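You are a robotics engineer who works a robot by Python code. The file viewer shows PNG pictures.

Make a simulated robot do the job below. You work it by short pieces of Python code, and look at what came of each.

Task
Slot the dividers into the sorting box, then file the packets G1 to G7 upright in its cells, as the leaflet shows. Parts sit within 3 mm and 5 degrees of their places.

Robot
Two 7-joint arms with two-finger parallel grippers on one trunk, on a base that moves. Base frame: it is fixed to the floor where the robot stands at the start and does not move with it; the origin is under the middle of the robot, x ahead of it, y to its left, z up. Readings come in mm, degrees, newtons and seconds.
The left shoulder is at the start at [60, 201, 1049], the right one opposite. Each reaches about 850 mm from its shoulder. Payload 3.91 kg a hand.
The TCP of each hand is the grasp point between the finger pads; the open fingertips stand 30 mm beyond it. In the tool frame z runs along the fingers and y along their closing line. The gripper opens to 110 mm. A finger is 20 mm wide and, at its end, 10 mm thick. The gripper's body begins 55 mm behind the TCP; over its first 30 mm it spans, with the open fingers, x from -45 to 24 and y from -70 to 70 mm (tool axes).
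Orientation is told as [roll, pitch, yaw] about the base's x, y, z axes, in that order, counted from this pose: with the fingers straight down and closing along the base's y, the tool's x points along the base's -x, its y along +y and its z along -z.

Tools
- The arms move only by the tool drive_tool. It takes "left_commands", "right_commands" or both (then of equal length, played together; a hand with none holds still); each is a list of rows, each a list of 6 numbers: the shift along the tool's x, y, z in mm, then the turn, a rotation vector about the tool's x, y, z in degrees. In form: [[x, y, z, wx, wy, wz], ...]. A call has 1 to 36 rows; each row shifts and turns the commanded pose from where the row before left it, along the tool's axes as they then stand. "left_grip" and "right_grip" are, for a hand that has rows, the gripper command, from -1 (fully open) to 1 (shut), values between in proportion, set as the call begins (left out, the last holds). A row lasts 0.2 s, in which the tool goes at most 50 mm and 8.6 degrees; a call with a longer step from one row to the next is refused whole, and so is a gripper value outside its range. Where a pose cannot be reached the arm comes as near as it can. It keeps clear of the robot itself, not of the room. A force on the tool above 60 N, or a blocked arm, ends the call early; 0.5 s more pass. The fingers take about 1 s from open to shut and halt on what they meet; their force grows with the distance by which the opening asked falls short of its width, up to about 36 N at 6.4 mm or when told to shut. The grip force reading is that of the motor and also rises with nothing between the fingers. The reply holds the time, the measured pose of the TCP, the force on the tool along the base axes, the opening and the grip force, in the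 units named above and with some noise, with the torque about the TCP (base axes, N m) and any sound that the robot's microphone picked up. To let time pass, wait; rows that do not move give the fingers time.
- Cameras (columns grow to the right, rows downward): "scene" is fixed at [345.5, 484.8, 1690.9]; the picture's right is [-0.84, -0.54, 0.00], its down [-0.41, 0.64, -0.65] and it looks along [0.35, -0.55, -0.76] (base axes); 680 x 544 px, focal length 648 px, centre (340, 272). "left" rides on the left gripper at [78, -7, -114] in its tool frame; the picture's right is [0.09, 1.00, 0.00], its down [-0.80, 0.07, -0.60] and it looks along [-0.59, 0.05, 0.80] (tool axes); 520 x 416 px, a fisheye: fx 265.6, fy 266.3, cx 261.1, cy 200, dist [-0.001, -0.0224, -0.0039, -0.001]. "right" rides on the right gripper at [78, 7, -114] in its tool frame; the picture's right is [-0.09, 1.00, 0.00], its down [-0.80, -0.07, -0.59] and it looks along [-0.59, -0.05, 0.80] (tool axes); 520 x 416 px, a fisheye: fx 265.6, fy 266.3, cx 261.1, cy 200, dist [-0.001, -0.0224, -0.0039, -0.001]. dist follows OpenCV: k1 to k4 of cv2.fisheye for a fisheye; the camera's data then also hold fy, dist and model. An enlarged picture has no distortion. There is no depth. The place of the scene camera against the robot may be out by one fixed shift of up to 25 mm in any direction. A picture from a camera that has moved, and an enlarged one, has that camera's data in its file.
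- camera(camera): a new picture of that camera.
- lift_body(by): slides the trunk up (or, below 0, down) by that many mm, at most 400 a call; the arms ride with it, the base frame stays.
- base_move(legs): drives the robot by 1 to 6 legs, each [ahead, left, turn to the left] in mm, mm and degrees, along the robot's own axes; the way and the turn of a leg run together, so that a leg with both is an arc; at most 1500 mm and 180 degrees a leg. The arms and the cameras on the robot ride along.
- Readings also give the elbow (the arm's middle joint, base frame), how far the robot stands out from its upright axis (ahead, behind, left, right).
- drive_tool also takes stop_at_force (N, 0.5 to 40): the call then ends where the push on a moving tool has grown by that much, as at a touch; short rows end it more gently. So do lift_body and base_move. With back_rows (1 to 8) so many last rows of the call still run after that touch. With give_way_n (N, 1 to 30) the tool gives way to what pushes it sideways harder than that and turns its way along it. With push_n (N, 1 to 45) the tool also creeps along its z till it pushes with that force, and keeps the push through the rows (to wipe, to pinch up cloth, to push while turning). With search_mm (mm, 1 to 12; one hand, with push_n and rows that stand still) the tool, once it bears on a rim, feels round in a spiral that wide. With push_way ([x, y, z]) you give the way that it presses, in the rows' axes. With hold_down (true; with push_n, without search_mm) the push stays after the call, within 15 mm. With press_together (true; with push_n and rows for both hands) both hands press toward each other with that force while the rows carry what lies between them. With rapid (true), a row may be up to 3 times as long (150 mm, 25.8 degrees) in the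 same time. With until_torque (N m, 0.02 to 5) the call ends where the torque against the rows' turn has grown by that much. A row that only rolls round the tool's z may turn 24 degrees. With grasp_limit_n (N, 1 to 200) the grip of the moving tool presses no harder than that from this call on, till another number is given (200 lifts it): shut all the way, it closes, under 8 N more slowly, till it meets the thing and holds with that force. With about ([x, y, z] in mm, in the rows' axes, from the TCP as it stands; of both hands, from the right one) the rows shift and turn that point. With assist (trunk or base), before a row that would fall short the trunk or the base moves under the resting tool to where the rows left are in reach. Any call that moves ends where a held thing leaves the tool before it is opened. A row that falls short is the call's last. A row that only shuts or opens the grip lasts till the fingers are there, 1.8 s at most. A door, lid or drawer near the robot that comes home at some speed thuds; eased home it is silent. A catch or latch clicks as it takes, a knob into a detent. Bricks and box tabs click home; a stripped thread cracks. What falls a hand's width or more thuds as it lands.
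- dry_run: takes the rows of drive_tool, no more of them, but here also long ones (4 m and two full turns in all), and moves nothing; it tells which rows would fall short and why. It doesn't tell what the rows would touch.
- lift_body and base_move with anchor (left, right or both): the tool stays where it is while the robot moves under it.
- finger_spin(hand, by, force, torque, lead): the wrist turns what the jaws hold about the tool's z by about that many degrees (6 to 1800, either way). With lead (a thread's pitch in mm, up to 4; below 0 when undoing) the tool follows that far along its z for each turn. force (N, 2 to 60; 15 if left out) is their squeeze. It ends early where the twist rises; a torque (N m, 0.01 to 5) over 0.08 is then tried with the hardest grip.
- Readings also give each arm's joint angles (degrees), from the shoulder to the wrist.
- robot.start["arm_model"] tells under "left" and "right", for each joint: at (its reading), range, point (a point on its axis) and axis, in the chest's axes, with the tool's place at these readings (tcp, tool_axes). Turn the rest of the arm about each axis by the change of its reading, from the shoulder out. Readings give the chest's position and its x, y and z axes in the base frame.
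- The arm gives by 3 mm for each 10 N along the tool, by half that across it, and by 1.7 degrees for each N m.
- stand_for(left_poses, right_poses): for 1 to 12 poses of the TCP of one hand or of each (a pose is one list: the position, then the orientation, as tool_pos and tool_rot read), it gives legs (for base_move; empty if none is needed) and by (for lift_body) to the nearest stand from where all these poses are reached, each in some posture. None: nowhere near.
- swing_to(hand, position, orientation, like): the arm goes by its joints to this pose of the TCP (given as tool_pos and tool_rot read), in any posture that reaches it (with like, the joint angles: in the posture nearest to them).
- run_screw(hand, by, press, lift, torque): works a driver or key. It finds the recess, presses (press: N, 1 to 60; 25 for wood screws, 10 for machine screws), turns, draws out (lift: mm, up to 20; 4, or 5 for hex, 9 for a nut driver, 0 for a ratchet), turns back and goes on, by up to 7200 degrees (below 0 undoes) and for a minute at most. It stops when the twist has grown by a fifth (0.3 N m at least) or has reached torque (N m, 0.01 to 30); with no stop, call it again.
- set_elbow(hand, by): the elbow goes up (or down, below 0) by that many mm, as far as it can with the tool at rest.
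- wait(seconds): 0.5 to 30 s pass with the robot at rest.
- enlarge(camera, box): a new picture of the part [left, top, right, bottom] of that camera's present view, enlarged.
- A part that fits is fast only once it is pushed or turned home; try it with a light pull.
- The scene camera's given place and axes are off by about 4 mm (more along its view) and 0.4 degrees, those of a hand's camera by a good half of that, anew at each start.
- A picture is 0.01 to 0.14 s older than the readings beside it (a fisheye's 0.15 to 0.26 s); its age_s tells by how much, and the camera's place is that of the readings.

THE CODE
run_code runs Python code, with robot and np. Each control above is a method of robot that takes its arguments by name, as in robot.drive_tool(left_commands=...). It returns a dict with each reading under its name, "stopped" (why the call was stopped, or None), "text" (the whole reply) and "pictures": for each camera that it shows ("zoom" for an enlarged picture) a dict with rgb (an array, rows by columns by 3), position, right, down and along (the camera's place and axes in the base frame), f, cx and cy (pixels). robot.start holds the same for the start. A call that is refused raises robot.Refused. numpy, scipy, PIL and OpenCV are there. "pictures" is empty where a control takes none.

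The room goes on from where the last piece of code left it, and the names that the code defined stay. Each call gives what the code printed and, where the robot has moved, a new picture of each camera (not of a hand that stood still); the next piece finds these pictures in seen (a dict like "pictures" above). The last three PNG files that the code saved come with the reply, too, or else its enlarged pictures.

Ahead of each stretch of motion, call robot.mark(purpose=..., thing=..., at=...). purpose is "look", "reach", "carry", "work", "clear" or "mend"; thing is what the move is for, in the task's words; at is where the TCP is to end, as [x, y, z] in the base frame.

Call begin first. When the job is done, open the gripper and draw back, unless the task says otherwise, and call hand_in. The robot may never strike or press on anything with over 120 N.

Request:
begin()

```text
The code runs in /workdir/runs/start0.
time: 0.0
left_tool_pos: [387.2, 406.7, 1031.4]
left_tool_rot: [0.0, 0.2, -0.1]
left_force: [0.3, 0.2, 0.8]
left_torque: [0.0, 0.0, -0.03]
left_opening: 109.8
left_grip_force: 0.0
left_joint angles: [15.1, 8.5, -7.1, 97.6, -19.0, 67.3, -15.8]
left_elbow: [105.3, 326.9, 1358.2]
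right_tool_pos: [368.1, -252.6, 1070.7]
right_tool_rot: [0.0, 0.1, 0.0]
right_force: [0.8, -0.1, -0.5]
right_torque: [-0.04, 0.02, 0.01]
right_opening: 110.0
right_grip_force: 0.0
right_joint angles: [-10.5, 2.4, -5.1, 107.8, -20.7, 72.9, 12.0]
right_elbow: [74.1, -315.8, 1364.1]
trunk travel left (down, up): [-493.0, 97.0]
robot x, y, heading: [4.5, 1.1, -0.1]
stands out: [433.0, 287.0, 477.0, 380.0]
chest position: [0.3, 0.9, 1049.6]
chest axes: [[1.0, 0.0, -0.0012], [0.0, 1.0, -0.0003], [0.0012, 0.0003, 1.0]]
at 0 s; pictures: scene, right, left
```

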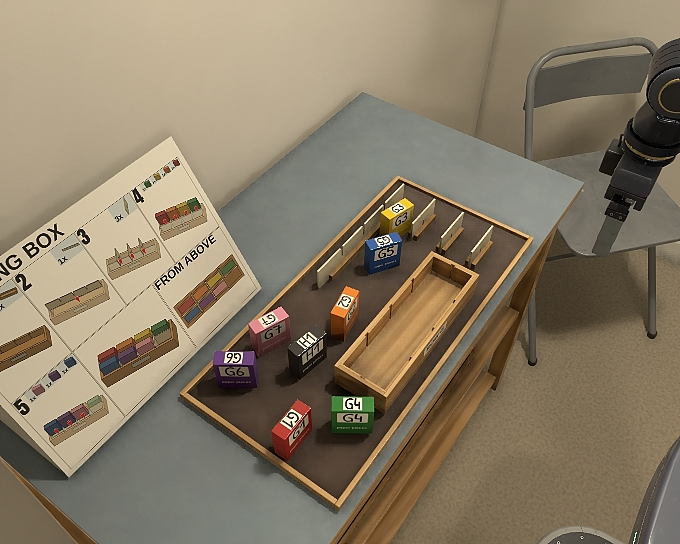

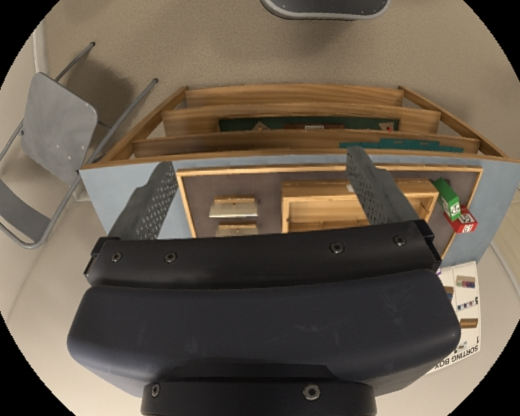

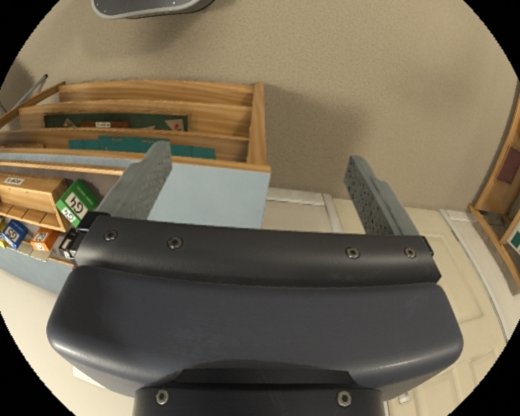

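```python
from PIL import Image
import cv2
print(robot.start.keys())
for k,v in robot.start['pictures'].items():
    print(k,{a:b for a,b in v.items() if a!='rgb'})
def zoom(cam,box,name):
    r=robot.enlarge(camera=cam,box=box)
    p=r['pictures']['zoom']
    Image.fromarray(p['rgb']).save(name)
    return p
z1=zoom('scene',[0,130,270,346],'z1.png')
z2=zoom('scene',[0,270,270,486],'z2.png')
print({a:b for a,b in z1.items() if a!='rgb'}, z1['rgb'].shape)
print(robot.start['arm_model'])
```

```text
dict_keys(['stopped', 'text', 'time', 'left_tool_pos', 'left_tool_rot', 'left_force', 'left_torque', 'left_opening', 'left_grip_force', 'left_joint angles', 'left_elbow', 'right_tool_pos', 'right_tool_rot', 'right_force', 'right_torque', 'right_opening', 'right_grip_force', 'right_joint angles', 'right_elbow', 'trunk travel left (down, up)', 'robot x, y, heading', 'stands out', 'chest position', 'chest axes', 'pictures', 'arm_model'])
scene {'position': array([ 345.5,  484.8, 1690.9]), 'right': array([-0.84  , -0.5426,  0.    ]), 'down': array([-0.4112,  0.6365, -0.6525]), 'along': array([ 0.3541, -0.5481, -0.7578]), 'f': 647.5, 'cx': 340.0, 'cy': 272.0, 'age_s': 0.068}
right {'position': array([ 289.2, -245.7, 1184.7]), 'right': array([8.660e-02, 9.962e-01, 6.000e-04]), 'down': array([ 0.8019, -0.07  ,  0.5932]), 'along': array([ 0.5911, -0.0509, -0.805 ]), 'f': 265.6, 'cx': 261.1, 'cy': 200.0, 'fy': 266.3, 'dist': array([-0.001 , -0.0224, -0.0039, -0.001 ]), 'model': 'fisheye', 'age_s': 0.207}
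left {'position': array([ 309.3,  400.7, 1148.7]), 'right': array([-8.87e-02,  9.96e-01, -4.00e-04]), 'down': array([0.801 , 0.0716, 0.5945]), 'along': array([ 0.5921,  0.0524, -0.8041]), 'f': 265.6, 'cx': 261.1, 'cy': 200.0, 'fy': 266.3, 'dist': array([-0.001 , -0.0224, -0.0039, -0.001 ]), 'model': 'fisheye', 'age_s': 0.166}
{'position': array([ 345.5,  484.8, 1690.9]), 'right': array([-0.84  , -0.5426,  0.    ]), 'down': array([-0.4112,  0.6365, -0.6525]), 'along': array([ 0.3541, -0.5481, -0.7578]), 'f': 1630.8, 'cx': 856.3, 'cy': 357.6, 'age_s': 0.068} (544, 680, 3)
{'left': {'at': [15.12, 8.49, -7.13, 97.59, -18.98, 67.34, -15.75], 'range': [[-129.0, 129.0], [-84.0, 118.0], [-147.0, 147.0], [2.0, 152.0], [-164.0, 164.0], [-115.0, 115.0], [-172.0, 172.0]], 'point': [[58.9, 146.0, -150.9], [58.7, 201.1, 0.3], [73.1, 239.2, 93.2], [106.5, 327.9, 310.0], [195.2, 352.9, 271.7], [383.8, 406.1, 190.2], [383.9, 406.1, 120.2]], 'axis': [[-0.0011, 0.3427, 0.9395], [-0.2605, 0.9069, -0.3311], [-0.1414, -0.3751, -0.9162], [-0.377, 0.8761, -0.3005], [-0.8887, -0.2507, 0.384], [-0.2716, 0.9624, -0.0002], [-0.0015, -0.0002, 1.0]], 'slides': [False, False, False, False, False, False, False], 'tcp': [384.1, 406.2, -14.8], 'tool_axes': [[-1.0, -0.0001, -0.0015], [-0.0001, 1.0, 0.0002], [0.0015, 0.0002, -1.0]]}, 'right': {'at': [-10.45, 2.38, -5.09, 107.76, -20.69, 72.92, 12.03], 'range': [[-129.0, 129.0], [-84.0, 118.0], [-147.0, 147.0], [2.0, 152.0], [-164.0, 164.0], [-115.0, 115.0], [-172.0, 172.0]], 'point': [[58.9, -146.5, -150.9], [58.7, -201.7, 0.2], [62.7, -235.7, 95.7], [72.1, -315.2, 318.3], [165.5, -295.3, 289.2], [363.9, -253.0, 227.1], [364.0, -252.9, 157.1]], 'axis': [[0.0011, 0.3431, -0.9393], [-0.1818, 0.9237, 0.3372], [0.0397, -0.3358, 0.9411], [-0.0939, 0.9364, 0.3381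], [0.9353, 0.1993, -0.2924], [-0.2084, 0.978, 0.0002], [0.0014, 0.0005, -1.0]], 'slides': [False, False, False, False, False, False, False], 'tcp': [364.2, -252.9, 22.1], 'tool_axes': [[-1.0, 0.0, -0.0014], [0.0, 1.0, 0.0005], [0.0014, 0.0005, -1.0]]}}
at 0 s; pictures: z1.png, z2.png
```

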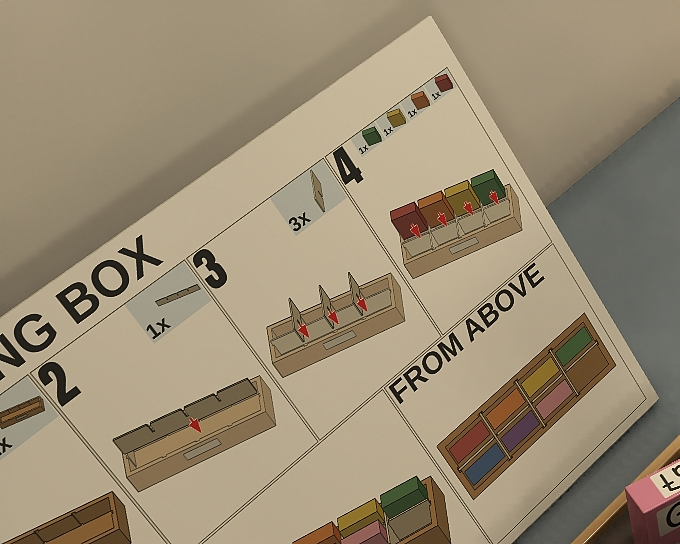

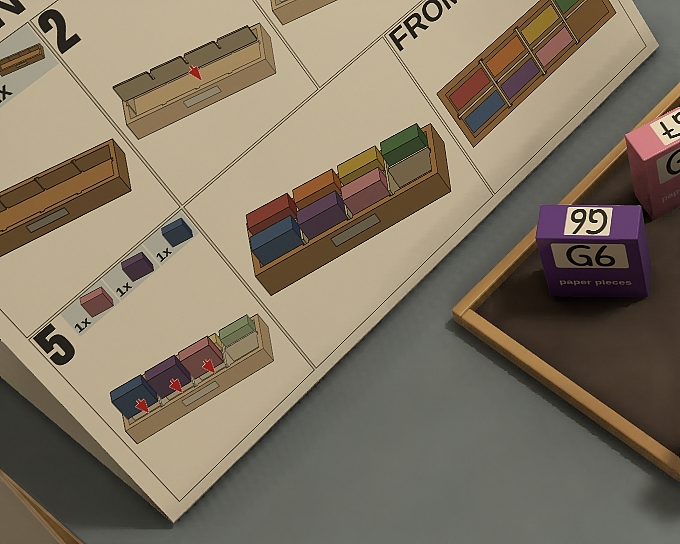

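```python
z3=zoom('scene',[295,165,445,285],'z3.png')
z4=zoom('scene',[395,175,545,295],'z4.png')
z5=zoom('scene',[310,240,520,408],'z5.png')
```

```text
at 0 s; pictures: z3.png, z4.png, z5.png
```

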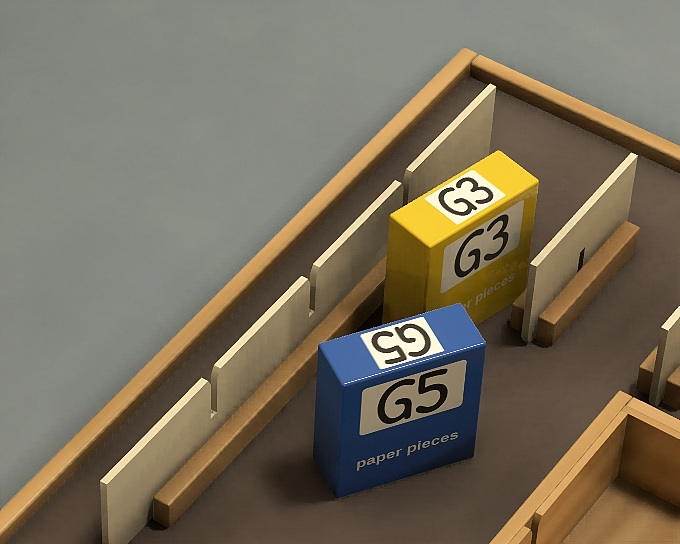

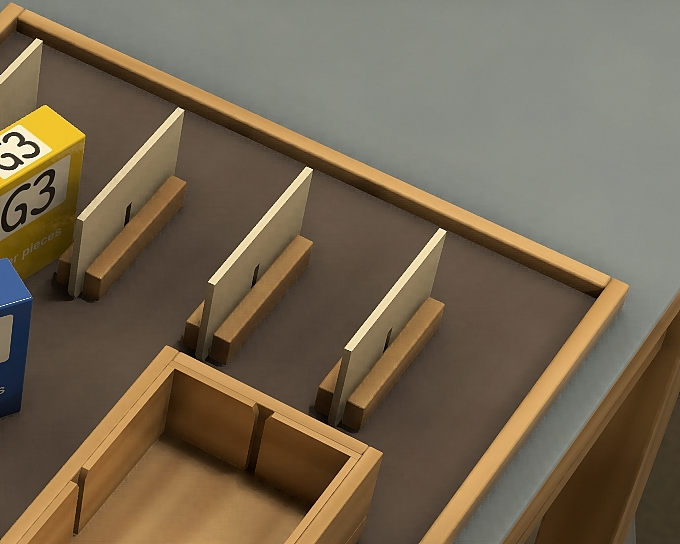

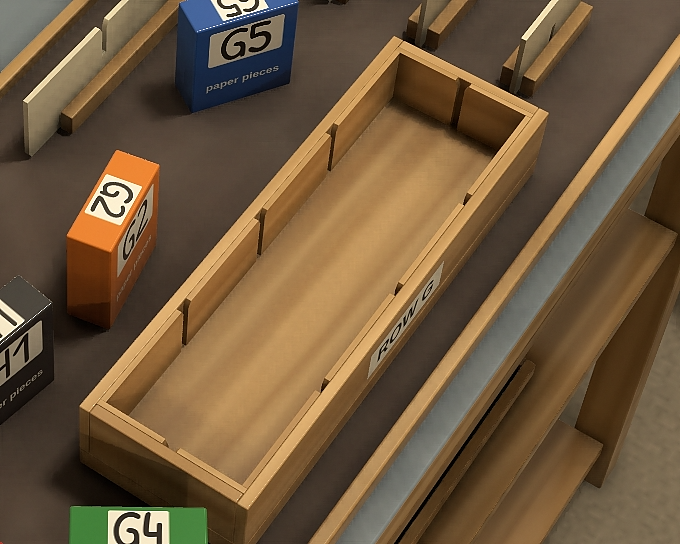

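```python
z6=zoom('scene',[195,290,405,458],'z6.png')
z7=zoom('scene',[150,225,263,315+0],'z7.png')
z8=zoom('scene',[85,305,198,395],'z8.png')
```

```text
at 0 s; pictures: z6.png, z7.png, z8.png
```

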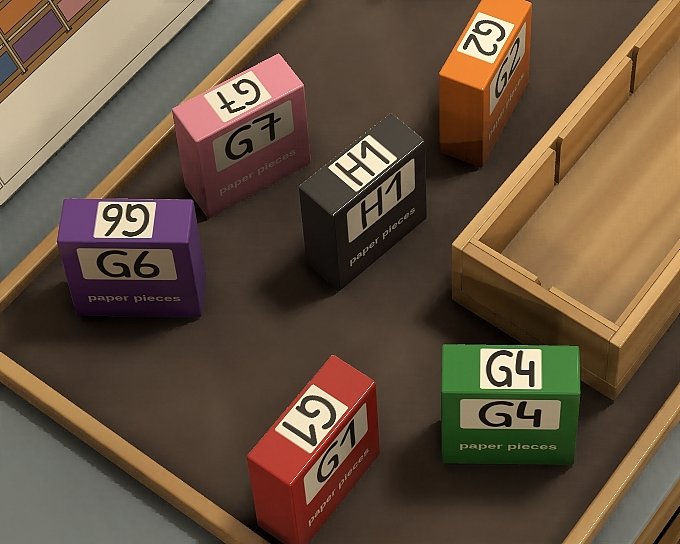

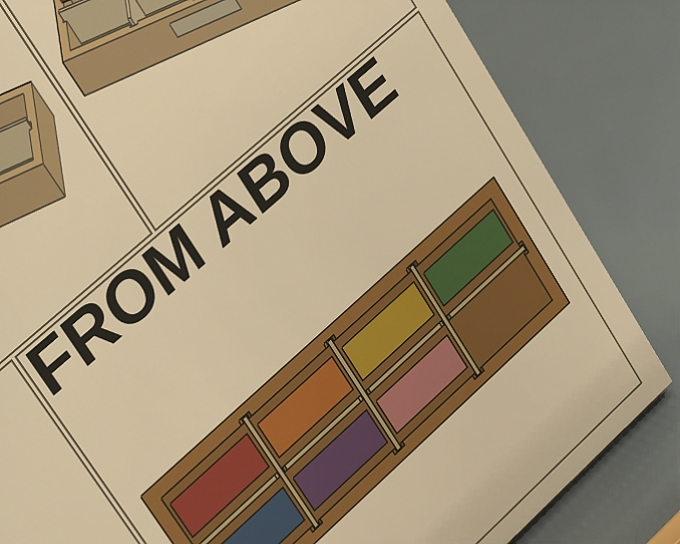

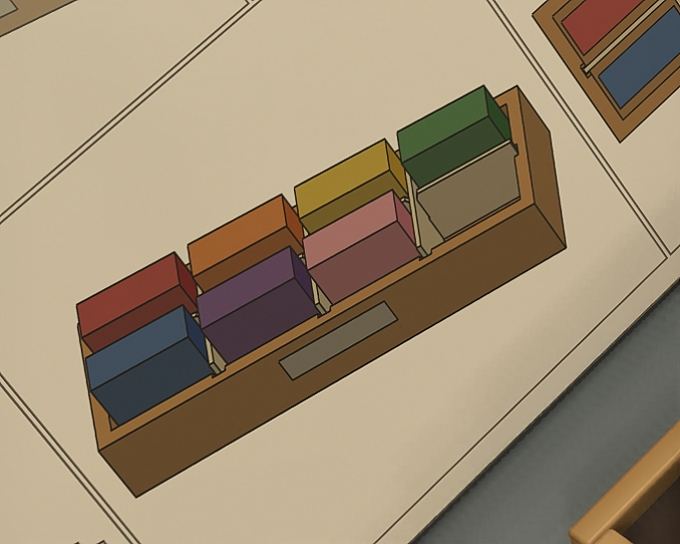

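```python
r1=zoom('right',[160,140,300,252],'r1.png')
r2=zoom('right',[360,140,500,252],'r2.png')
l1=zoom('left',[0,150,130,254],'l1.png')
for p in (r1,r2,l1): print({a:b for a,b in p.items() if a!='rgb'},p['rgb'].shape)
```

```text
{'position': array([ 289.2, -245.7, 1184.7]), 'right': array([8.660e-02, 9.962e-01, 6.000e-04]), 'down': array([ 0.8019, -0.07  ,  0.5932]), 'along': array([ 0.5911, -0.0509, -0.805 ]), 'f': 931.3, 'cx': 379.9, 'cy': 275.3, 'age_s': 0.207} (520, 520, 3)
{'position': array([ 289.2, -245.7, 1184.7]), 'right': array([8.660e-02, 9.962e-01, 6.000e-04]), 'down': array([ 0.8019, -0.07  ,  0.5932]), 'along': array([ 0.5911, -0.0509, -0.805 ]), 'f': 540.8, 'cx': -211.6, 'cy': 272.8, 'age_s': 0.207} (520, 520, 3)
{'position': array([ 309.3,  400.7, 1148.7]), 'right': array([-8.87e-02,  9.96e-01, -4.00e-04]), 'down': array([0.801 , 0.0716, 0.5945]), 'along': array([ 0.5921,  0.0524, -0.8041]), 'f': 462.9, 'cx': 769.4, 'cy': 253.5, 'age_s': 0.166} (520, 520, 3)
at 0 s; pictures: r1.png, r2.png, l1.png
```

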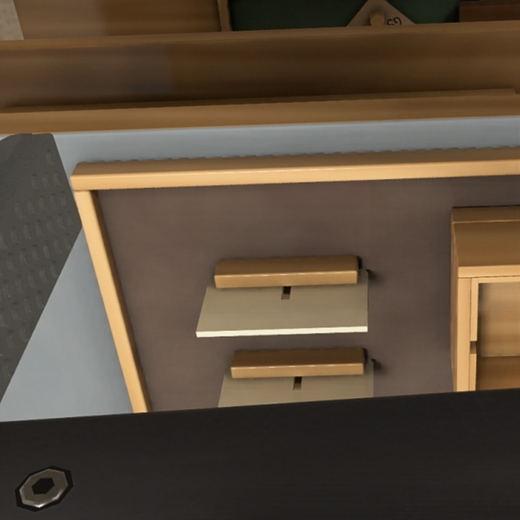

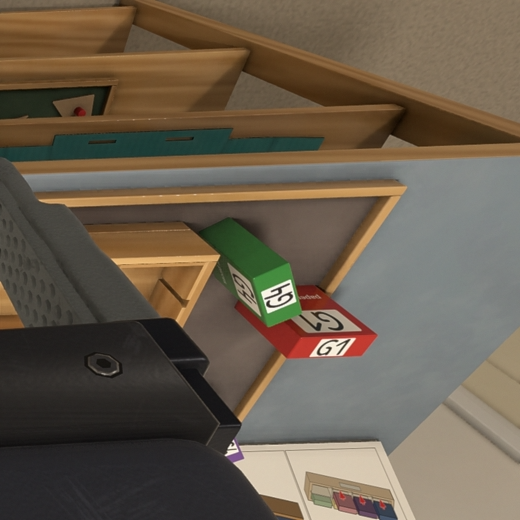

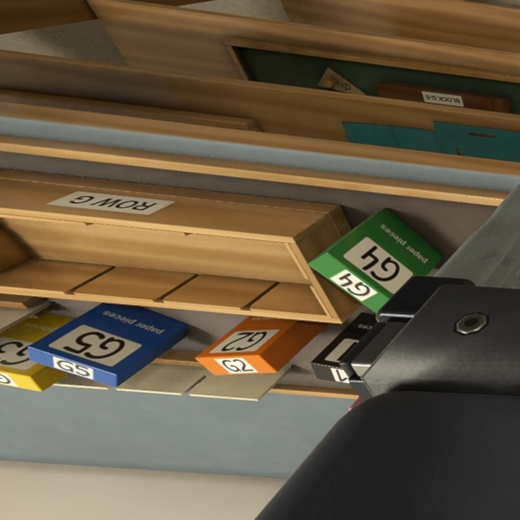

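```python
from scipy.spatial.transform import Rotation as Rot
from scipy.optimize import least_squares
np.set_printoptions(precision=1,suppress=True,linewidth=150)
def axes(p): return np.array([p['right'],p['down'],p['along']],float)
def ray(p,u,v):
    if p.get('model')=='fisheye':
        K=np.array([[p['f'],0,p['cx']],[0,p['fy'],p['cy']],[0,0,1]])
        xy=cv2.fisheye.undistortPoints(np.array([[[u,v]]],float),K,np.array(p['dist'],float))[0,0]
    else:
        xy=[(u-p['cx'])/p['f'],(v-p['cy'])/p['f']]
    d=axes(p).T@np.array([xy[0],xy[1],1]); return np.array(p['position'],float),d/np.linalg.norm(d)
def proj(p,X):
    X=np.atleast_2d(np.array(X,float)); c=(X-np.array(p['position']))@axes(p).T
    if p.get('model')=='fisheye':
        r=np.hypot(c[:,0],c[:,1]); th=np.arctan2(r,c[:,2]); k=p['dist']
        td=th*(1+k[0]*th**2+k[1]*th**4+k[2]*th**6+k[3]*th**8)
        return np.c_[p['cx']+p['f']*td*c[:,0]/r,p['cy']+p['fy']*td*c[:,1]/r]
    return np.c_[p['cx']+p['f']*c[:,0]/c[:,2],p['cy']+p['f']*c[:,1]/c[:,2]]
def onz(p,u,v,z):
    o,d=ray(p,u,v); return o+d*(z-o[2])/d[2]
def tri(*obs):
    A=np.zeros((3,3));b=np.zeros(3);rs=[ray(*o) for o in obs]
    for o,d in rs:
        M=np.eye(3)-np.outer(d,d);A+=M;b+=M@o
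    X=np.linalg.solve(A,b)
    return X,np.array([np.linalg.norm(np.cross(X-o,d)) for o,d in rs])
print('box NL',tri((z5,247,506),(r2,218,256)),tri((r2,218,256),(l1,293,238)),tri((z5,247,506),(l1,293,238)))
print('box NR',tri((z5,548,112),(r1,459,267)))
print('box FL',tri((z5,81,406),(l1,343,323)))
print('div1 R',tri((z4,443,230),(r1,196,334)),'L',tri((z4,348,349),(r1,367,329)))
print('tray NR',tri((z4,628,285),(r1,71,176)))
print('G1 top',tri((z6,248,456),(r2,362,357)),tri((z6,288,484),(r2,377,333)), tri((z6,375,381),(r2,300,336)))
```

```text
box NL (array([544.9,  48.6, 858.6]), array([3.5, 3.5])) (array([544. ,  52.3, 854.4]), array([0.1, 0.1])) (array([552.2,  39.2, 843.6]), array([0.4, 0.4]))
box NR (array([ 529.3, -233.6,  862. ]), array([4., 4.]))
box FL (array([645.1,  37.5, 846. ]), array([1.4, 1.4]))
div1 R (array([ 559.5, -355.8,  857.9]), array([4., 4.])) L (array([ 563.3, -276.8,  858.1]), array([4., 4.]))
tray NR (array([ 492.2, -404.4,  822.2]), array([3.9, 3.9]))
G1 top (array([646.2, 188.9, 874.3]), array([3.6, 3.6])) (array([623.7, 189.9, 872. ]), array([5., 5.])) (array([620.8, 130.2, 872.5]), array([4.6, 4.6]))
at 0 s; pictures: none, as the robot has not moved
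```

```python
def zs(cx,cy,name,w=112):
    h=w*0.8
    return zoom('scene',[cx-w/2,cy-h/2,cx+w/2,cy+h/2],name)
b1=zs(445,285,'b1.png'); b2=zs(375,375,'b2.png'); b3=zs(410,330,'b3.png')
for p in (b1,b2,b3): print(p['f'],p['cx'],p['cy'],p['rgb'].shape)
```

```text
3931.5 -297.5 193.1 (544, 680, 3)
3931.5 127.5 -353.4 (544, 680, 3)
3931.5 -85.0 -80.1 (544, 680, 3)
at 0 s; pictures: b1.png, b2.png, b3.png
```

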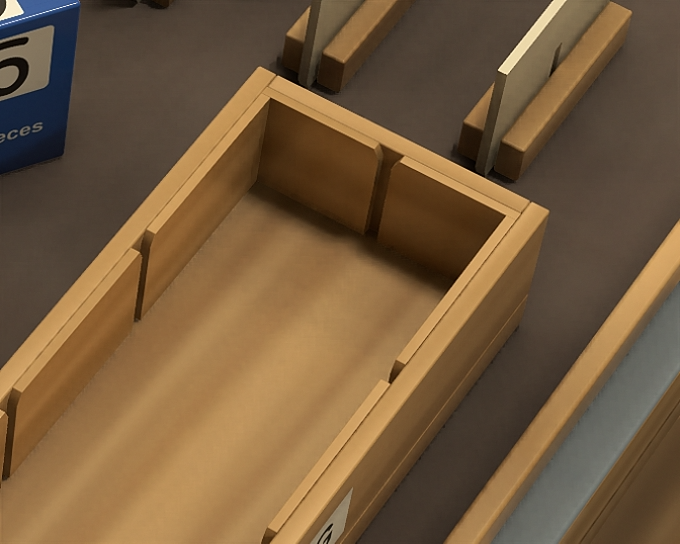

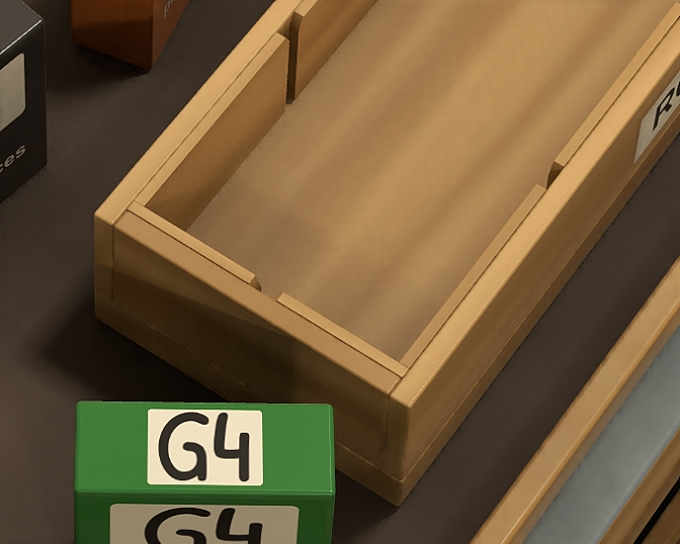

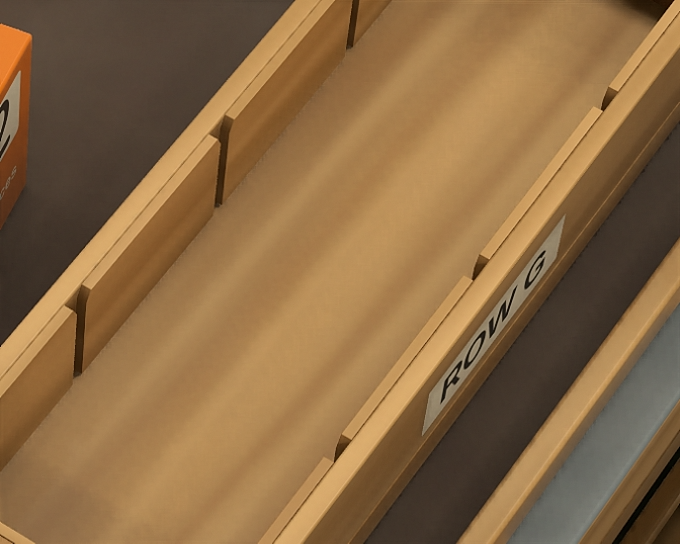

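```python
d1=zs(455,238,'d1.png'); d2=zs(385,222,'d2.png'); d3=zs(352,268,'d3.png')
```

```text
at 0 s; pictures: d1.png, d2.png, d3.png
```

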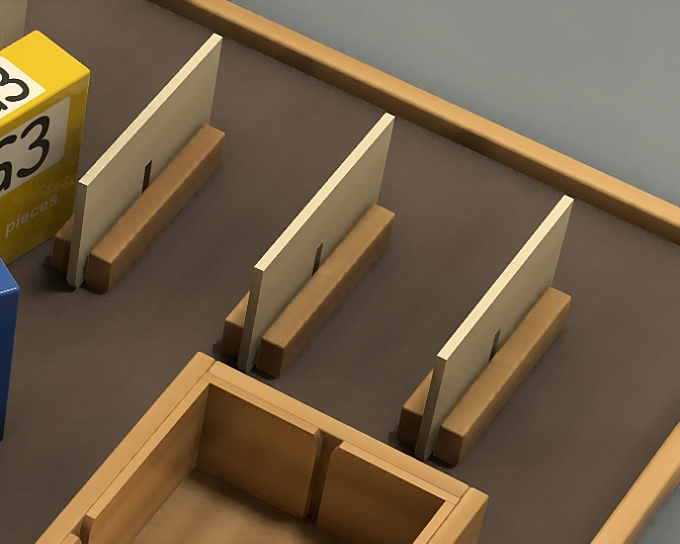

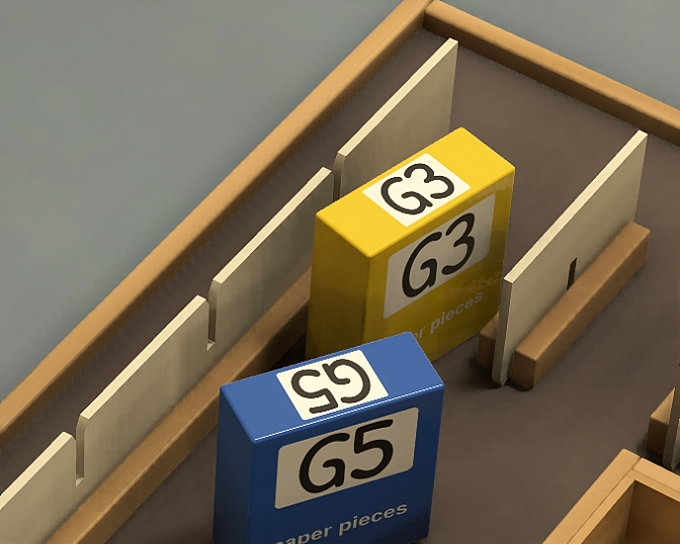

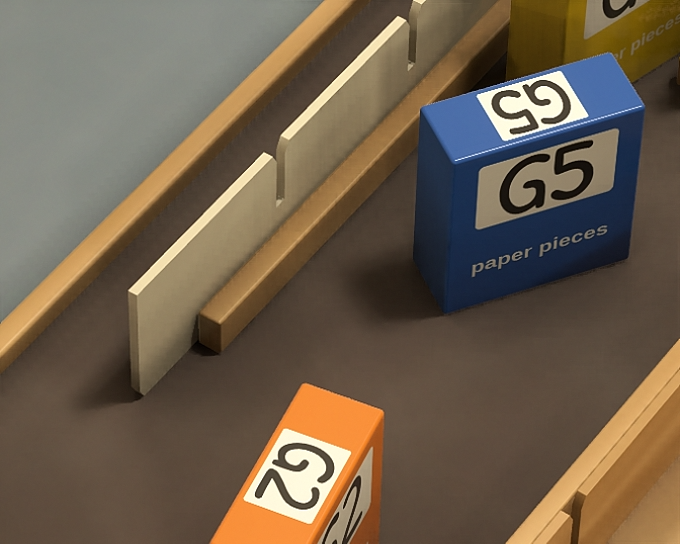

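```python
p1=zs(255,350,'p1.png'); p2=zs(322,428,'p2.png'); p3=zs(325,332,'p3.png',120)
```

```text
at 0 s; pictures: p1.png, p2.png, p3.png
```

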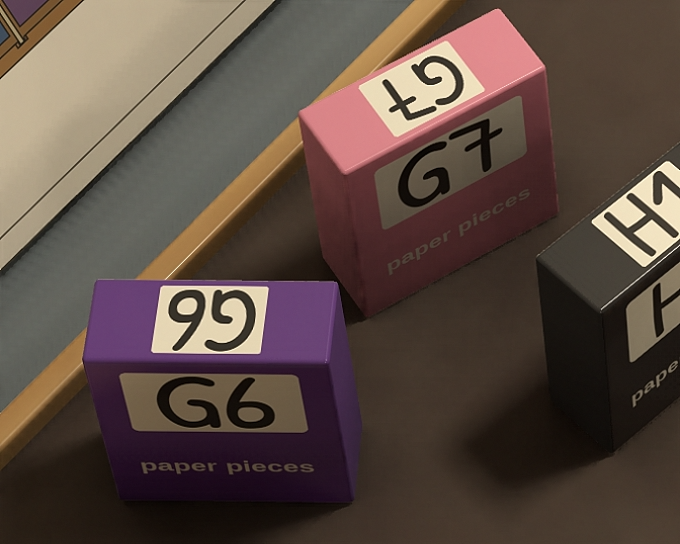

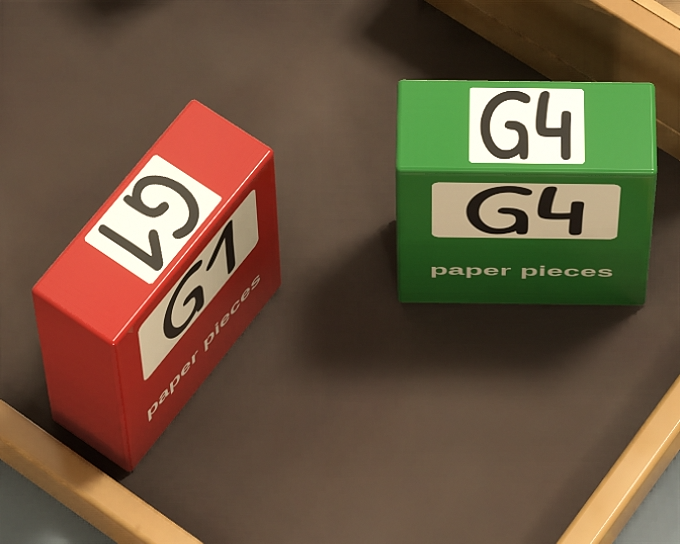

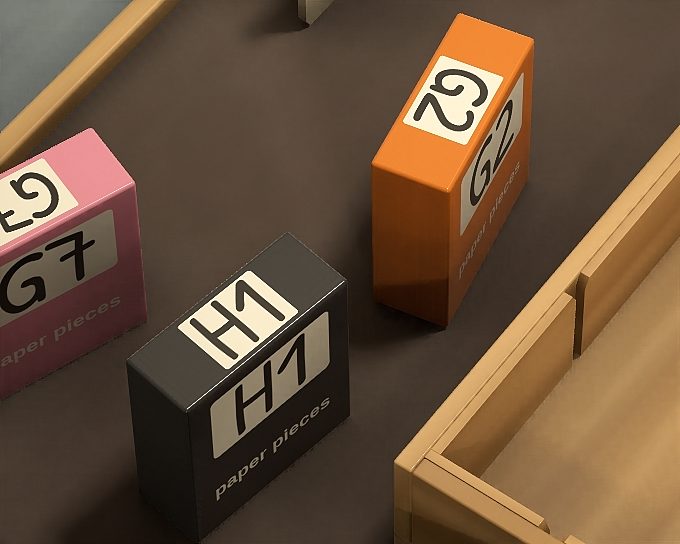

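```python
def crops(items,name,half=20,sc=6,cols=4):
    tiles=[]
    for p,u,v in items:
        im=p['rgb']; u0=int(round(u))-half; v0=int(round(v))-half
        pad=cv2.copyMakeBorder(im,half*2,half*2,half*2,half*2,cv2.BORDER_CONSTANT)
        t=pad[v0+2*half:v0+4*half,u0+2*half:u0+4*half]
        t=cv2.resize(t,None,fx=sc,fy=sc,interpolation=cv2.INTER_CUBIC).copy()
        c=(int((u-u0)*sc),int((v-v0)*sc))
        cv2.circle(t,c,2,(0,255,255),-1)
        cv2.putText(t,f'{u:.0f},{v:.0f}',(3,14),0,0.45,(255,255,255),1)
        t[0]=255;t[:,0]=255
        tiles.append(t)
    while len(tiles)%cols: tiles.append(np.zeros_like(tiles[0]))
    Image.fromarray(np.vstack([np.hstack(tiles[i:i+cols]) for i in range(0,len(tiles),cols)])).save(name)
r3=zoom('right',[200,165,295,240],'r3.png')
r4=zoom('right',[405,160,490,240],'r4.png')
l2=zoom('left',[35,170,105,245],'l2.png')
```

```text
at 0 s; pictures: r3.png, r4.png, l2.png
```

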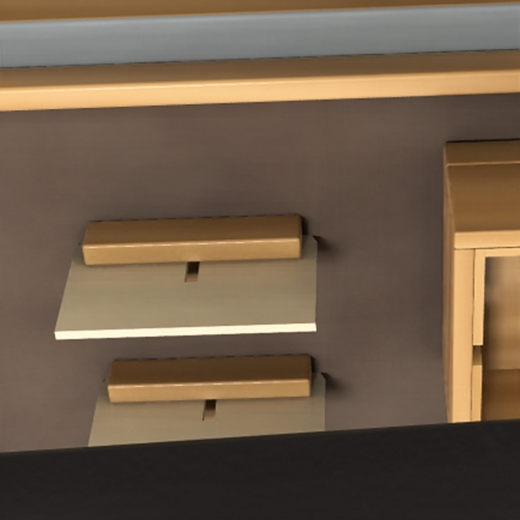

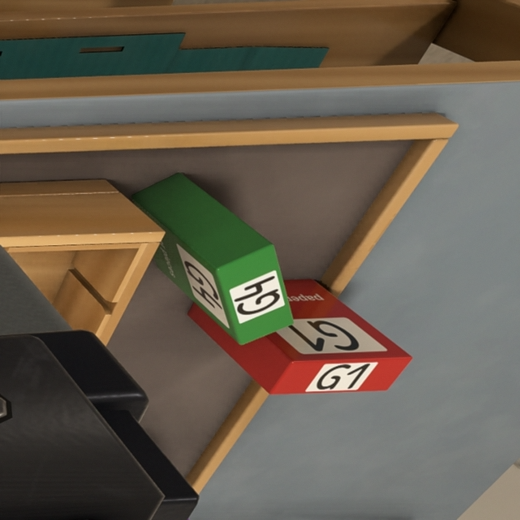

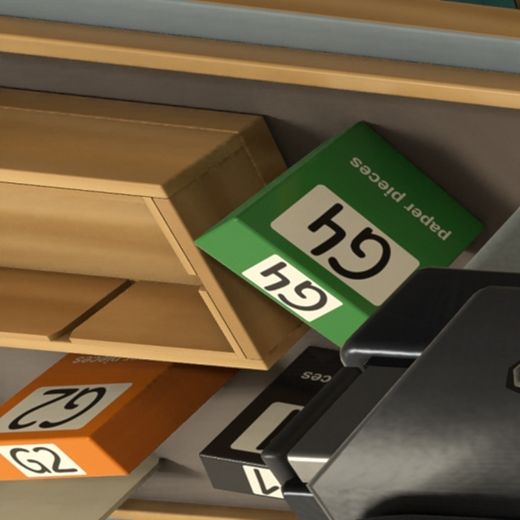

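```python
pk={'G1':(p2,[(194,98),(273,151),(114,346),(32,290)],[(130,472),(282,281),(53,420)]),
'G4':(p2,[(399,80),(654,82),(657,173),(396,170)],[(398,302),(645,306)]),
'G6':(p1,[(95,279),(338,281),(330,364),(83,361)],[(119,500),(354,504)]),
'G7':(p1,[(299,110),(498,8),(545,67),(343,175)],[(366,319),(557,215)]),
'G2':(p3,[(460,13),(534,39),(449,193),(372,164)],[(446,328),(374,301)]),
'H1':(p3,[(289,232),(347,279),(187,411),(127,360)],[(351,415)]),
'G5':(d3,[(420,107),(611,53),(645,106),(453,163)],[(445,313),(629,257)]),
'G3':(d2,[(315,213),(462,127),(515,167),(369,257)],[])}
P0={'z0':812,'pL':60,'pW':24,'pH':62,'bx':585,'by':-95,'ba':-3,'bL':285,'bW':95,'bH':45,'iL':265,'iW':75,'bF':6,'cL':80,'cT':3,'cH':44,'lL':270,'lH':44,'mw':8,'ld':3,'pitch':66}
obs=[]
for n,(p,top,bot) in pk.items():
    X=np.array([onz(p,u,v,874) for u,v in top]); c=X.mean(0)
    e=[X[1]-X[0],X[2]-X[1]]; e=max(e,key=np.linalg.norm)
    a=(np.degrees(np.arctan2(e[1],e[0]))-90+90)%180-90
    P0[n+'x'],P0[n+'y'],P0[n+'a']=c[0],c[1],a
    obs+=[(n,'t','s',p,uv) for uv in top]+[(n,'b','s',p,uv) for uv in bot]
cd={'C1':([(438,356),(447,361),(574,200),(565,196)],[]),'C2':([(254,267),(262,271),(395,117),(387,113)],[]),'C3':([(79,181),(87,185),(222,37),(215,33)],[])}
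for n,(top,bot) in cd.items():
    X=np.array([onz(d1,u,v,856) for u,v in top]); c=X.mean(0)
    P0[n+'x'],P0[n+'y'],P0[n+'a']=c[0],c[1],-3
X=np.array([onz(d3,132,292,856),onz(d2,455,40,856)]);P0['Lx'],P0['Ly']=X.mean(0)[:2];P0['La']=-3
def loc(P,n,x,y,z):
    a=np.radians(P[n+'a']);return np.array([P[n+'x']+x*np.cos(a)-y*np.sin(a),P[n+'y']+x*np.sin(a)+y*np.cos(a),P['z0']+z])
O=[]  # (func, cam, pic, uv, sigma)
def pc(n,sx,sy,t): return lambda P: loc(P,n,sx*P['pW']/2,sy*P['pL']/2,P['pH']*t)
def addpk(n,t,cam,p,uv,s):
    c=[pc(n,sx,sy,t) for sx in(-1,1) for sy in (-1,1)]
    f=min(c,key=lambda f:np.linalg.norm(proj(p,f(P0))[0]-uv)); O.append((f,cam,p,uv,s,n))
for n,t,cam,p,uv in obs: addpk(n,1 if t=='t' else 0,cam,p,uv,1.5)
def bo(sx,sy,t): return lambda P: loc(P,'b',sx*P['bW']/2,sy*P['bL']/2,P['bH']*t)
def bi(sx,sy,t): return lambda P: loc(P,'b',sx*P['iW']/2,sy*P['iL']/2,P['bH'] if t else P['bF'])
def es(sy,sx,o): return lambda P: loc(P,'b',sx*P['mw']/2,sy*(P['iL']/2+o*P['ld']),P['bH'])
def ss(sx,k,sy,o): return lambda P: loc(P,'b',sx*(P['iW']/2+o*P['ld']),k*P['pitch']+sy*P['mw']/2,P['bH'])
def cc(n,sx,sy,t): return lambda P: loc(P,n,sx*P['cT']/2,sy*P['lL' if n=='L' else 'cL']/2,t*P['lH' if n=='L' else 'cH'])
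S=[(bo(1,-1,1),b1,(260,66)),(bo(-1,-1,1),b1,(550,211)),(bo(-1,-1,0),b1,(519,329)),(bo(1,1,1),b2,(94,214)),(bo(-1,1,1),b2,(410,407)),(bo(-1,1,0),b2,(398,507)),(bo(1,1,0),b2,(96,319)),
(bi(1,-1,1),b1,(271,98)),(bi(-1,-1,1),b1,(506,215)),(bi(1,-1,0),b1,(256,182)),(bi(1,1,1),b2,(145,207)),(bi(-1,1,1),b2,(401,362)),
(es(-1,1,1),b1,(381,143)),(es(-1,1,0),b1,(375,150)),(es(-1,-1,1),b1,(404,155)),(es(-1,-1,0),b1,(399,162)),
(es(1,1,0),b2,(256,275)),(es(1,1,1),b2,(250,283)),(es(1,-1,0),b2,(283,293)),(es(1,-1,1),b2,(277,300)),
(ss(1,0,-1,1),b3,(226,114)),(ss(1,0,-1,0),b3,(235,119)),(ss(1,0,1,1),b3,(210,133)),(ss(1,0,1,0),b3,(219,139)),
(ss(1,1,-1,1),b3,(81,283)),(ss(1,1,-1,0),b3,(90,289)),(ss(1,1,1,1),b3,(64,305)),(ss(1,1,1,0),b3,(74,310)),
(ss(1,-1,-1,1),b1,(146,229)),(ss(1,-1,-1,0),b1,(155,234)),(ss(1,-1,1,1),b1,(131,248)),(ss(1,-1,1,0),b1,(141,253)),
(ss(-1,-1,-1,0),b3,(609,87)),(ss(-1,-1,-1,1),b3,(618,92)),(ss(-1,-1,1,0),b3,(594,106)),(ss(-1,-1,1,1),b3,(602,111)),
(ss(-1,0,-1,0),b3,(481,253)),(ss(-1,0,-1,1),b3,(490,258)),(ss(-1,0,1,0),b3,(465,274)),(ss(-1,0,1,1),b3,(473,279)),
(ss(-1,1,-1,0),b3,(342,434)),(ss(-1,1,-1,1),b3,(351,440)),(ss(-1,1,1,0),b3,(324,457)),(ss(-1,1,1,1),b3,(333,462)),
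(cc('L',1,1,1),d3,(128,290)),(cc('L',-1,1,1),d3,(136,295)),(cc('L',1,-1,1),d2,(451,38)),(cc('L',-1,-1,1),d2,(458,42)),(cc('L',-1,1,0),d3,(141,398))]
for n,(top,_) in cd.items():
    for (sx,sy),uv in zip([(1,1),(-1,1),(-1,-1),(1,-1)],top): S.append((cc(n,sx,sy,1),d1,uv))
S+=[(cc('C1',-1,1,0),d1,(424,464)),(cc('C2',-1,1,0),d1,(245,376)),(cc('C3',-1,1,0),d1,(75,291))]
O+=[(f,'s',p,uv,1.5,'S%d'%i) for i,(f,p,uv) in enumerate(S)]
Hs=[(cc('C1',1,-1,1),'r',r3,(55,340)),(cc('C1',-1,-1,1),'r',r3,(55,331)),(cc('C1',1,1,1),'r',r3,(316,331)),(cc('C1',-1,1,1),'r',r3,(316,323)),(bo(-1,-1,1),'r',r3,(454,233)),(bo(-1,-1,0),'r',r3,(445,142)),(bi(-1,-1,1),'r',r3,(485,257)),
(bo(-1,1,1),'r',r4,(165,232)),(bo(-1,1,0),'r',r4,(107,179)),
(bo(-1,1,1),'l',l2,(162,185)),(bo(1,1,1),'l',l2,(267,370)),(bo(-1,1,0),'l',l2,(263,115))]
O+=[(f,c,p,uv,2,'H%d'%i) for i,(f,c,p,uv) in enumerate(Hs)]
for uv in [(216,268),(274,244),(293,324),(240,346)]: addpk('G4',1,'r',r4,uv,2)
for uv in [(297,360),(412,357),(387,390),(271,394)]: addpk('G1',1,'r',r4,uv,2)
addpk('G4',0,'r',r4,(180,172),2)
for uv in [(195,243),(235,215)]: addpk('G4',1,'l',l2,uv,2)
for uv in [(362,120),(485,227)]: addpk('G4',0,'l',l2,uv,2)
for uv in [(29,347),(28,361),(116,387),(117,374)]: addpk('G5',1,'l',l1,uv,2)
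for c in 'srl':
    for k in range(6): P0[c+'c%d'%k]=0
def corr(p,P,c):
    q=dict(p); R=Rot.from_rotvec(np.radians([P[c+'c%d'%k] for k in (3,4,5)])).as_matrix()
    q['position']=np.array(p['position'])+[P[c+'c%d'%k] for k in (0,1,2)]
    for k in('right','down','along'): q[k]=R@p[k]
    return q
keys=list(P0)
def res(x):
    P=dict(zip(keys,x)); r=[]
    for f,c,p,uv,s,_ in O: r+=list((proj(corr(p,P,c),f(P))[0]-uv)/s)
    for c,(a,b) in {'s':(15,.4),'r':(1.5,.2),'l':(1.5,.2)}.items():
        r+=[P[c+'c%d'%k]/(a if k<3 else b) for k in range(6)]
    return np.array(r)
sol=least_squares(res,[P0[k] for k in keys],loss='soft_l1')
P=dict(zip(keys,sol.x)); sd=np.sqrt(np.diag(np.linalg.inv(sol.jac.T@sol.jac)))
print(', '.join(f'{k}={v:.2f}±{s:.1f}' for k,v,s in zip(keys,sol.x,sd)))
r=res(sol.x)[:2*len(O)].reshape(-1,2)
print(np.sqrt((r**2).mean()),[(o[5],o[3],rr) for o,rr in zip(O,r) if np.abs(rr).max()>1.5])
```

```text
z0=805.01±2.3, pL=59.47±0.3, pW=23.28±0.2, pH=65.13±0.4, bx=582.47±2.1, by=-90.53±1.6, ba=-2.56±0.2, bL=286.63±1.2, bW=92.40±0.5, bH=49.50±0.5, iL=269.35±1.2, iW=75.13±0.4, bF=12.98±0.8, cL=79.86±0.5, cT=2.95±0.2, cH=45.48±0.5, lL=274.32±1.4, lH=45.29±0.8, mw=8.02±0.2, ld=2.85±0.2, pitch=68.05±0.3, G1x=631.18±2.3, G1y=164.59±1.6, G1a=-1.99±0.3, G4x=573.23±2.1, G4y=98.24±1.5, G4a=-57.62±0.3, G6x=761.06±2.7, G6y=130.16±1.8, G6a=-57.51±0.4, G7x=760.63±2.7, G7y=46.22±1.8, G7a=-22.49±0.4, G2x=680.66±2.4, G2y=-49.15±1.7, G2a=8.72±0.4, H1x=688.66±2.4, H1y=44.78±1.7, H1a=-11.53±0.4, G5x=697.44±2.6, G5y=-198.18±2.0, G5a=-35.14±0.5, G3x=717.47±2.7, G3y=-280.76±2.3, G3a=-17.23±0.5, C1x=562.26±2.3, C1y=-315.12±2.2, C1a=-2.47±0.3, C2x=622.45±2.5, C2y=-317.91±2.3, C2a=-2.80±0.4, C3x=682.51±2.6, C3y=-320.87±2.3, C3a=-2.57±0.4, Lx=756.81±2.8, Ly=-229.09±2.2, La=-2.61±0.2,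 sc0=-2.00±2.6, sc1=5.83±2.6, sc2=-12.67±3.5, sc3=-0.24±0.1, sc4=0.15±0.1, sc5=0.20±0.2, rc0=-0.56±1.4, rc1=-0.03±1.5, rc2=0.48±1.5, rc3=0.04±0.1, rc4=0.04±0.2, rc5=0.05±0.2, lc0=0.58±1.5, lc1=-0.02±1.5, lc2=-0.37±1.4, lc3=0.15±0.2, lc4=0.05±0.2, lc5=0.01±0.1
0.5448881097055307 [('G7', (299, 110), array([-1.2,  1.7])), ('S2', (519, 329), array([ 1. , -4.1])), ('G1', (297, 360), array([-2.2,  0.7]))]
at 0 s; pictures: none, as the robot has not moved
```

```python
st=robot.start['pictures']
sc=corr(st['scene'],P,'s')
print('table edge',onz(sc,583,188,800),onz(sc,335,543,800))
print('table legs floor',onz(sc,497,392,0), onz(st['right'],186,87,0),onz(st['right'],400,86,0),onz(st['left'],262,83,0))
for z in (0,100,200,300): print('base front',z,onz(st['right'],325,20,z),onz(st['left'],150,17,z))
print('leaflet',onz(sc,261,288,803),onz(sc,69,477,803))
cell={'G1':(1,1.5),'G2':(1,.5),'G3':(1,-.5),'G4':(1,-1.5),'G5':(-1,1.5),'G6':(-1,.5),'G7':(-1,-.5)}
def cellpos(P,n,z=0): return loc(P,'b',cell[n][0]*19.5,cell[n][1]*68,z)
Rp=[[P['Lx'],P['Ly'],865,0,0,87.4],[P['Lx'],P['Ly'],950,0,0,87.4],[P['bx'],P['by'],880,0,0,87.4],[P['C1x'],P['C1y'],865,0,0,87.4],[P['bx'],P['by']+68,880,0,0,-2.6],[P['G3x'],P['G3y'],885,0,0,73],[P['G2x'],P['G2y'],885,0,0,99],list(cellpos(P,'G5',93))+[0,0,87.4]]
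Lp=[[P[n+'x'],P[n+'y'],885,0,0,P[n+'a']+90] for n in('G1','G4','G6','G7')]+[list(cellpos(P,n,93))+[0,0,87.4] for n in ('G1','G4','G7')]
Rp=[[float(v) for v in p] for p in Rp];Lp=[[float(v) for v in p] for p in Lp]
print(robot.stand_for(left_poses=Lp,right_poses=Rp)['text'])
print(robot.stand_for(right_poses=Rp)['text'])
z9=zoom('scene',[160,248,262,332],'z9.png')
```

```text
table edge [ 465.9 -606.5  800. ] [502.7 250.9 800. ]
table legs floor [ 484.9 -591.4    0. ] [ 497.4 -604.7    0. ] [540.1 404.1   0. ] [537.  424.4   0. ]
base front 0 [244.   29.9   0. ] [237.6 -79.5   0. ]
base front 100 [247.8   6.6 100. ] [243.8 -37.7 100. ]
base front 200 [251.6 -16.6 200. ] [250.1   4.1 200. ]
base front 300 [255.4 -39.9 300. ] [256.3  45.9 300. ]
leaflet [848.4 -39.1 803. ] [863.3 380.4 803. ]
legs: [[150.0, -75.0, 0.0]]
by: 0.0
legs: [[150.0, 0.0, 0.0], [0.0, 0.0, 15.0]]
by: 0.0
at 0 s; pictures: scene, z9.png
```

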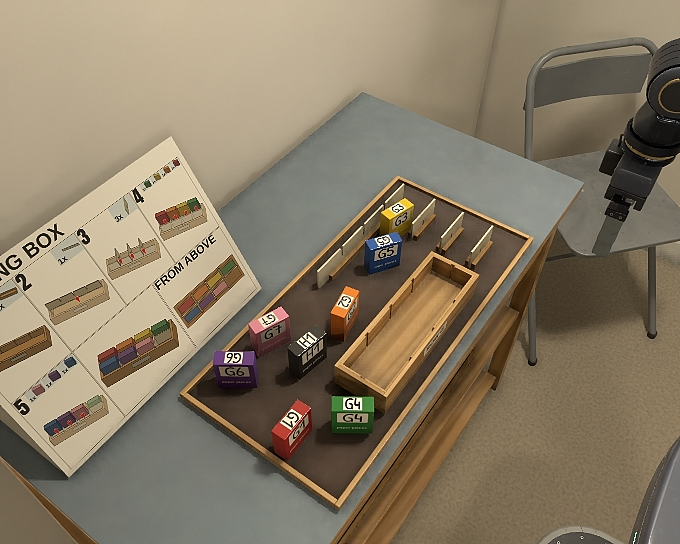

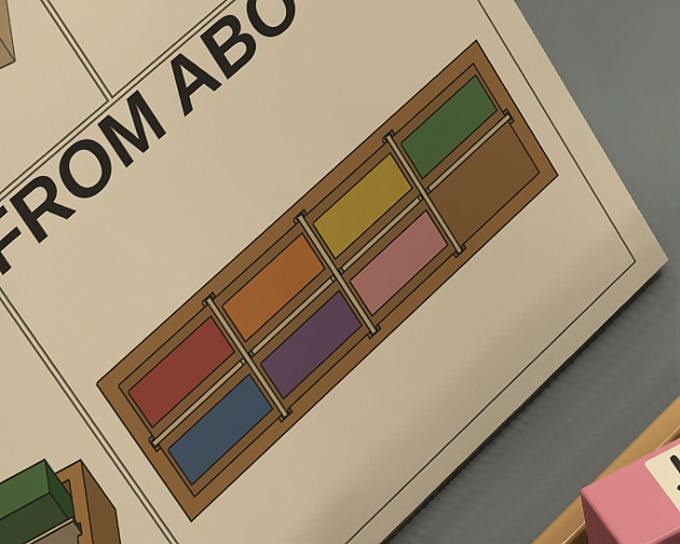

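```python
k=4
src=np.float32([(96,384),(476,40),(558,175),(191,521)]); W,Hh=287*k,92.4*k
dst=np.float32([(0,0),(W,0),(W,Hh),(0,Hh)])+20
M=cv2.getPerspectiveTransform(src,dst)
Image.fromarray(cv2.warpPerspective(z9['rgb'],M,(int(W)+40,int(Hh)+40),flags=cv2.INTER_CUBIC)).save('lf.png')
for n,q in {'G1':[(127,392),(213,317),(235,352),(151,427)],'G4':[(400,149),(477,74),(497,108),(419,179)],'G5':[(168,450),(251,374),(273,408),(191,485)],'G7':[(350,283),(428,209),(448,243),(370,317)]}.items():
    c=(cv2.perspectiveTransform(np.float32([q]),M)[0]-20)/k-[143.5,46.2]; print(n,c.mean(0))
```

```text
G1 [-101.8  -19.2]
G4 [101.8 -19.2]
G5 [-101.7   19.6]
G7 [34.4 19.6]
at 0 s; pictures: lf.png
```

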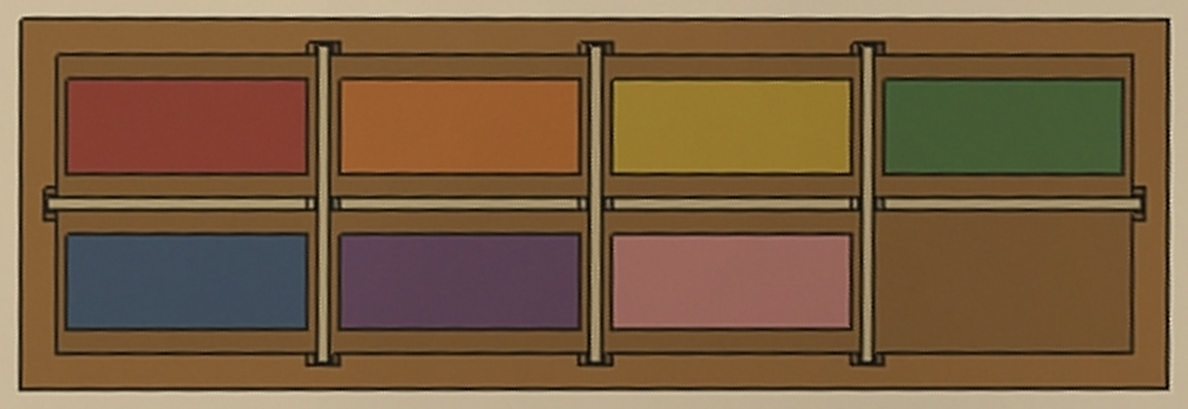

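```python
R0=np.diag([-1.,1,-1])
def Rm(rpy): return Rot.from_euler('xyz',rpy,degrees=True).as_matrix()@R0
def rpy(R): return Rot.from_matrix(R@R0.T).as_euler('xyz',degrees=True)
last=robot.start
def show(r,h):
    print(f"t={r['time']} stop={r['stopped']} pos={np.array(r[h+'_tool_pos'])} rot={np.array(r[h+'_tool_rot'])} F={np.array(r[h+'_force'])} T={list(r[h+'_torque'])} open={r[h+'_opening']} gf={r[h+'_grip_force']} q={np.array(r[h+'_joint angles'])}")
robot.mark(purpose='reach',thing='long divider',at=[518,-328,1071])
last=robot.base_move(legs=[[150,-75,0]],anchor='left')
print(last['text'])
```

```text
time: 4.1
left_tool_pos: [387.5, 408.2, 1033.1]
left_tool_rot: [0.0, 0.2, -0.1]
left_force: [-0.8, -0.9, 0.6]
left_torque: [-0.02, -0.01, -0.01]
left_opening: 109.8
left_grip_force: 0.1
left_joint angles: [26.6, -7.4, -19.5, 108.3, -17.9, 64.9, -40.5]
left_elbow: [175.3, 223.6, 1372.0]
right_tool_pos: [517.9, -326.9, 1070.2]
right_tool_rot: [0.0, 0.1, 0.0]
right_force: [0.2, -1.4, 0.3]
right_torque: [0.02, 0.04, 0.03]
right_opening: 110.0
right_grip_force: 0.2
right_joint angles: [-10.5, 2.5, -5.1, 107.7, -20.7, 73.0, 12.1]
right_elbow: [226.4, -389.7, 1366.9]
trunk travel left (down, up): [-493.0, 97.0]
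robot x, y, heading: [153.2, -75.0, -0.0]
stands out: [412.0, 287.0, 552.0, 380.0]
chest position: [152.6, -73.6, 1049.3]
chest axes: [[1.0, 0.0, -0.0007], [0.0, 1.0, -0.0004], [0.0007, 0.0004, 1.0]]
at 4 s; pictures: scene, right
```

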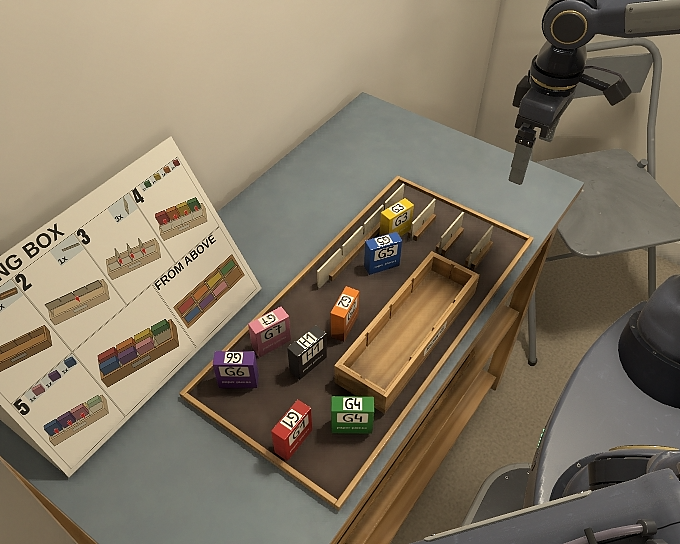

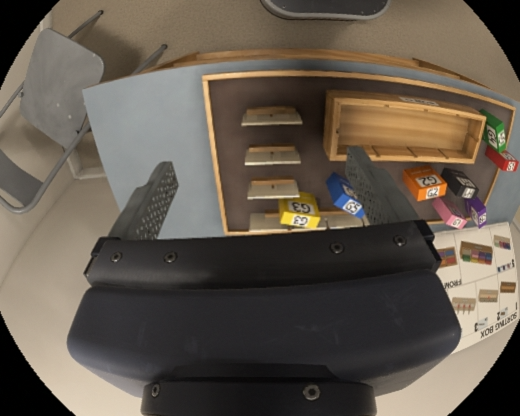

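```python
r5=zoom('right',[232,100,332,200],'r5.png')
r6=zoom('right',[318,80,408,170],'r6.png')
r7=zoom('right',[410,90,500,180],'r7.png')
print(r5['position'],r6['position'],r7['position'],seen['right']['position'])
print([list(np.round(p['along'],4)) for p in (r5,r6,r7,seen['right'])])
```

```text
[ 440.4 -318.7 1183.8] [ 440.4 -318.7 1183.8] [ 440.4 -318.7 1183.8] [ 440.4 -318.7 1183.8]
[[np.float64(0.5897), np.float64(-0.0524), np.float64(-0.8059)], [np.float64(0.5897), np.float64(-0.0524), np.float64(-0.8059)], [np.float64(0.5897), np.float64(-0.0524), np.float64(-0.8059)], [np.float64(0.5897), np.float64(-0.0524), np.float64(-0.8059)]]
at 4 s; pictures: r5.png, r6.png, r7.png
```

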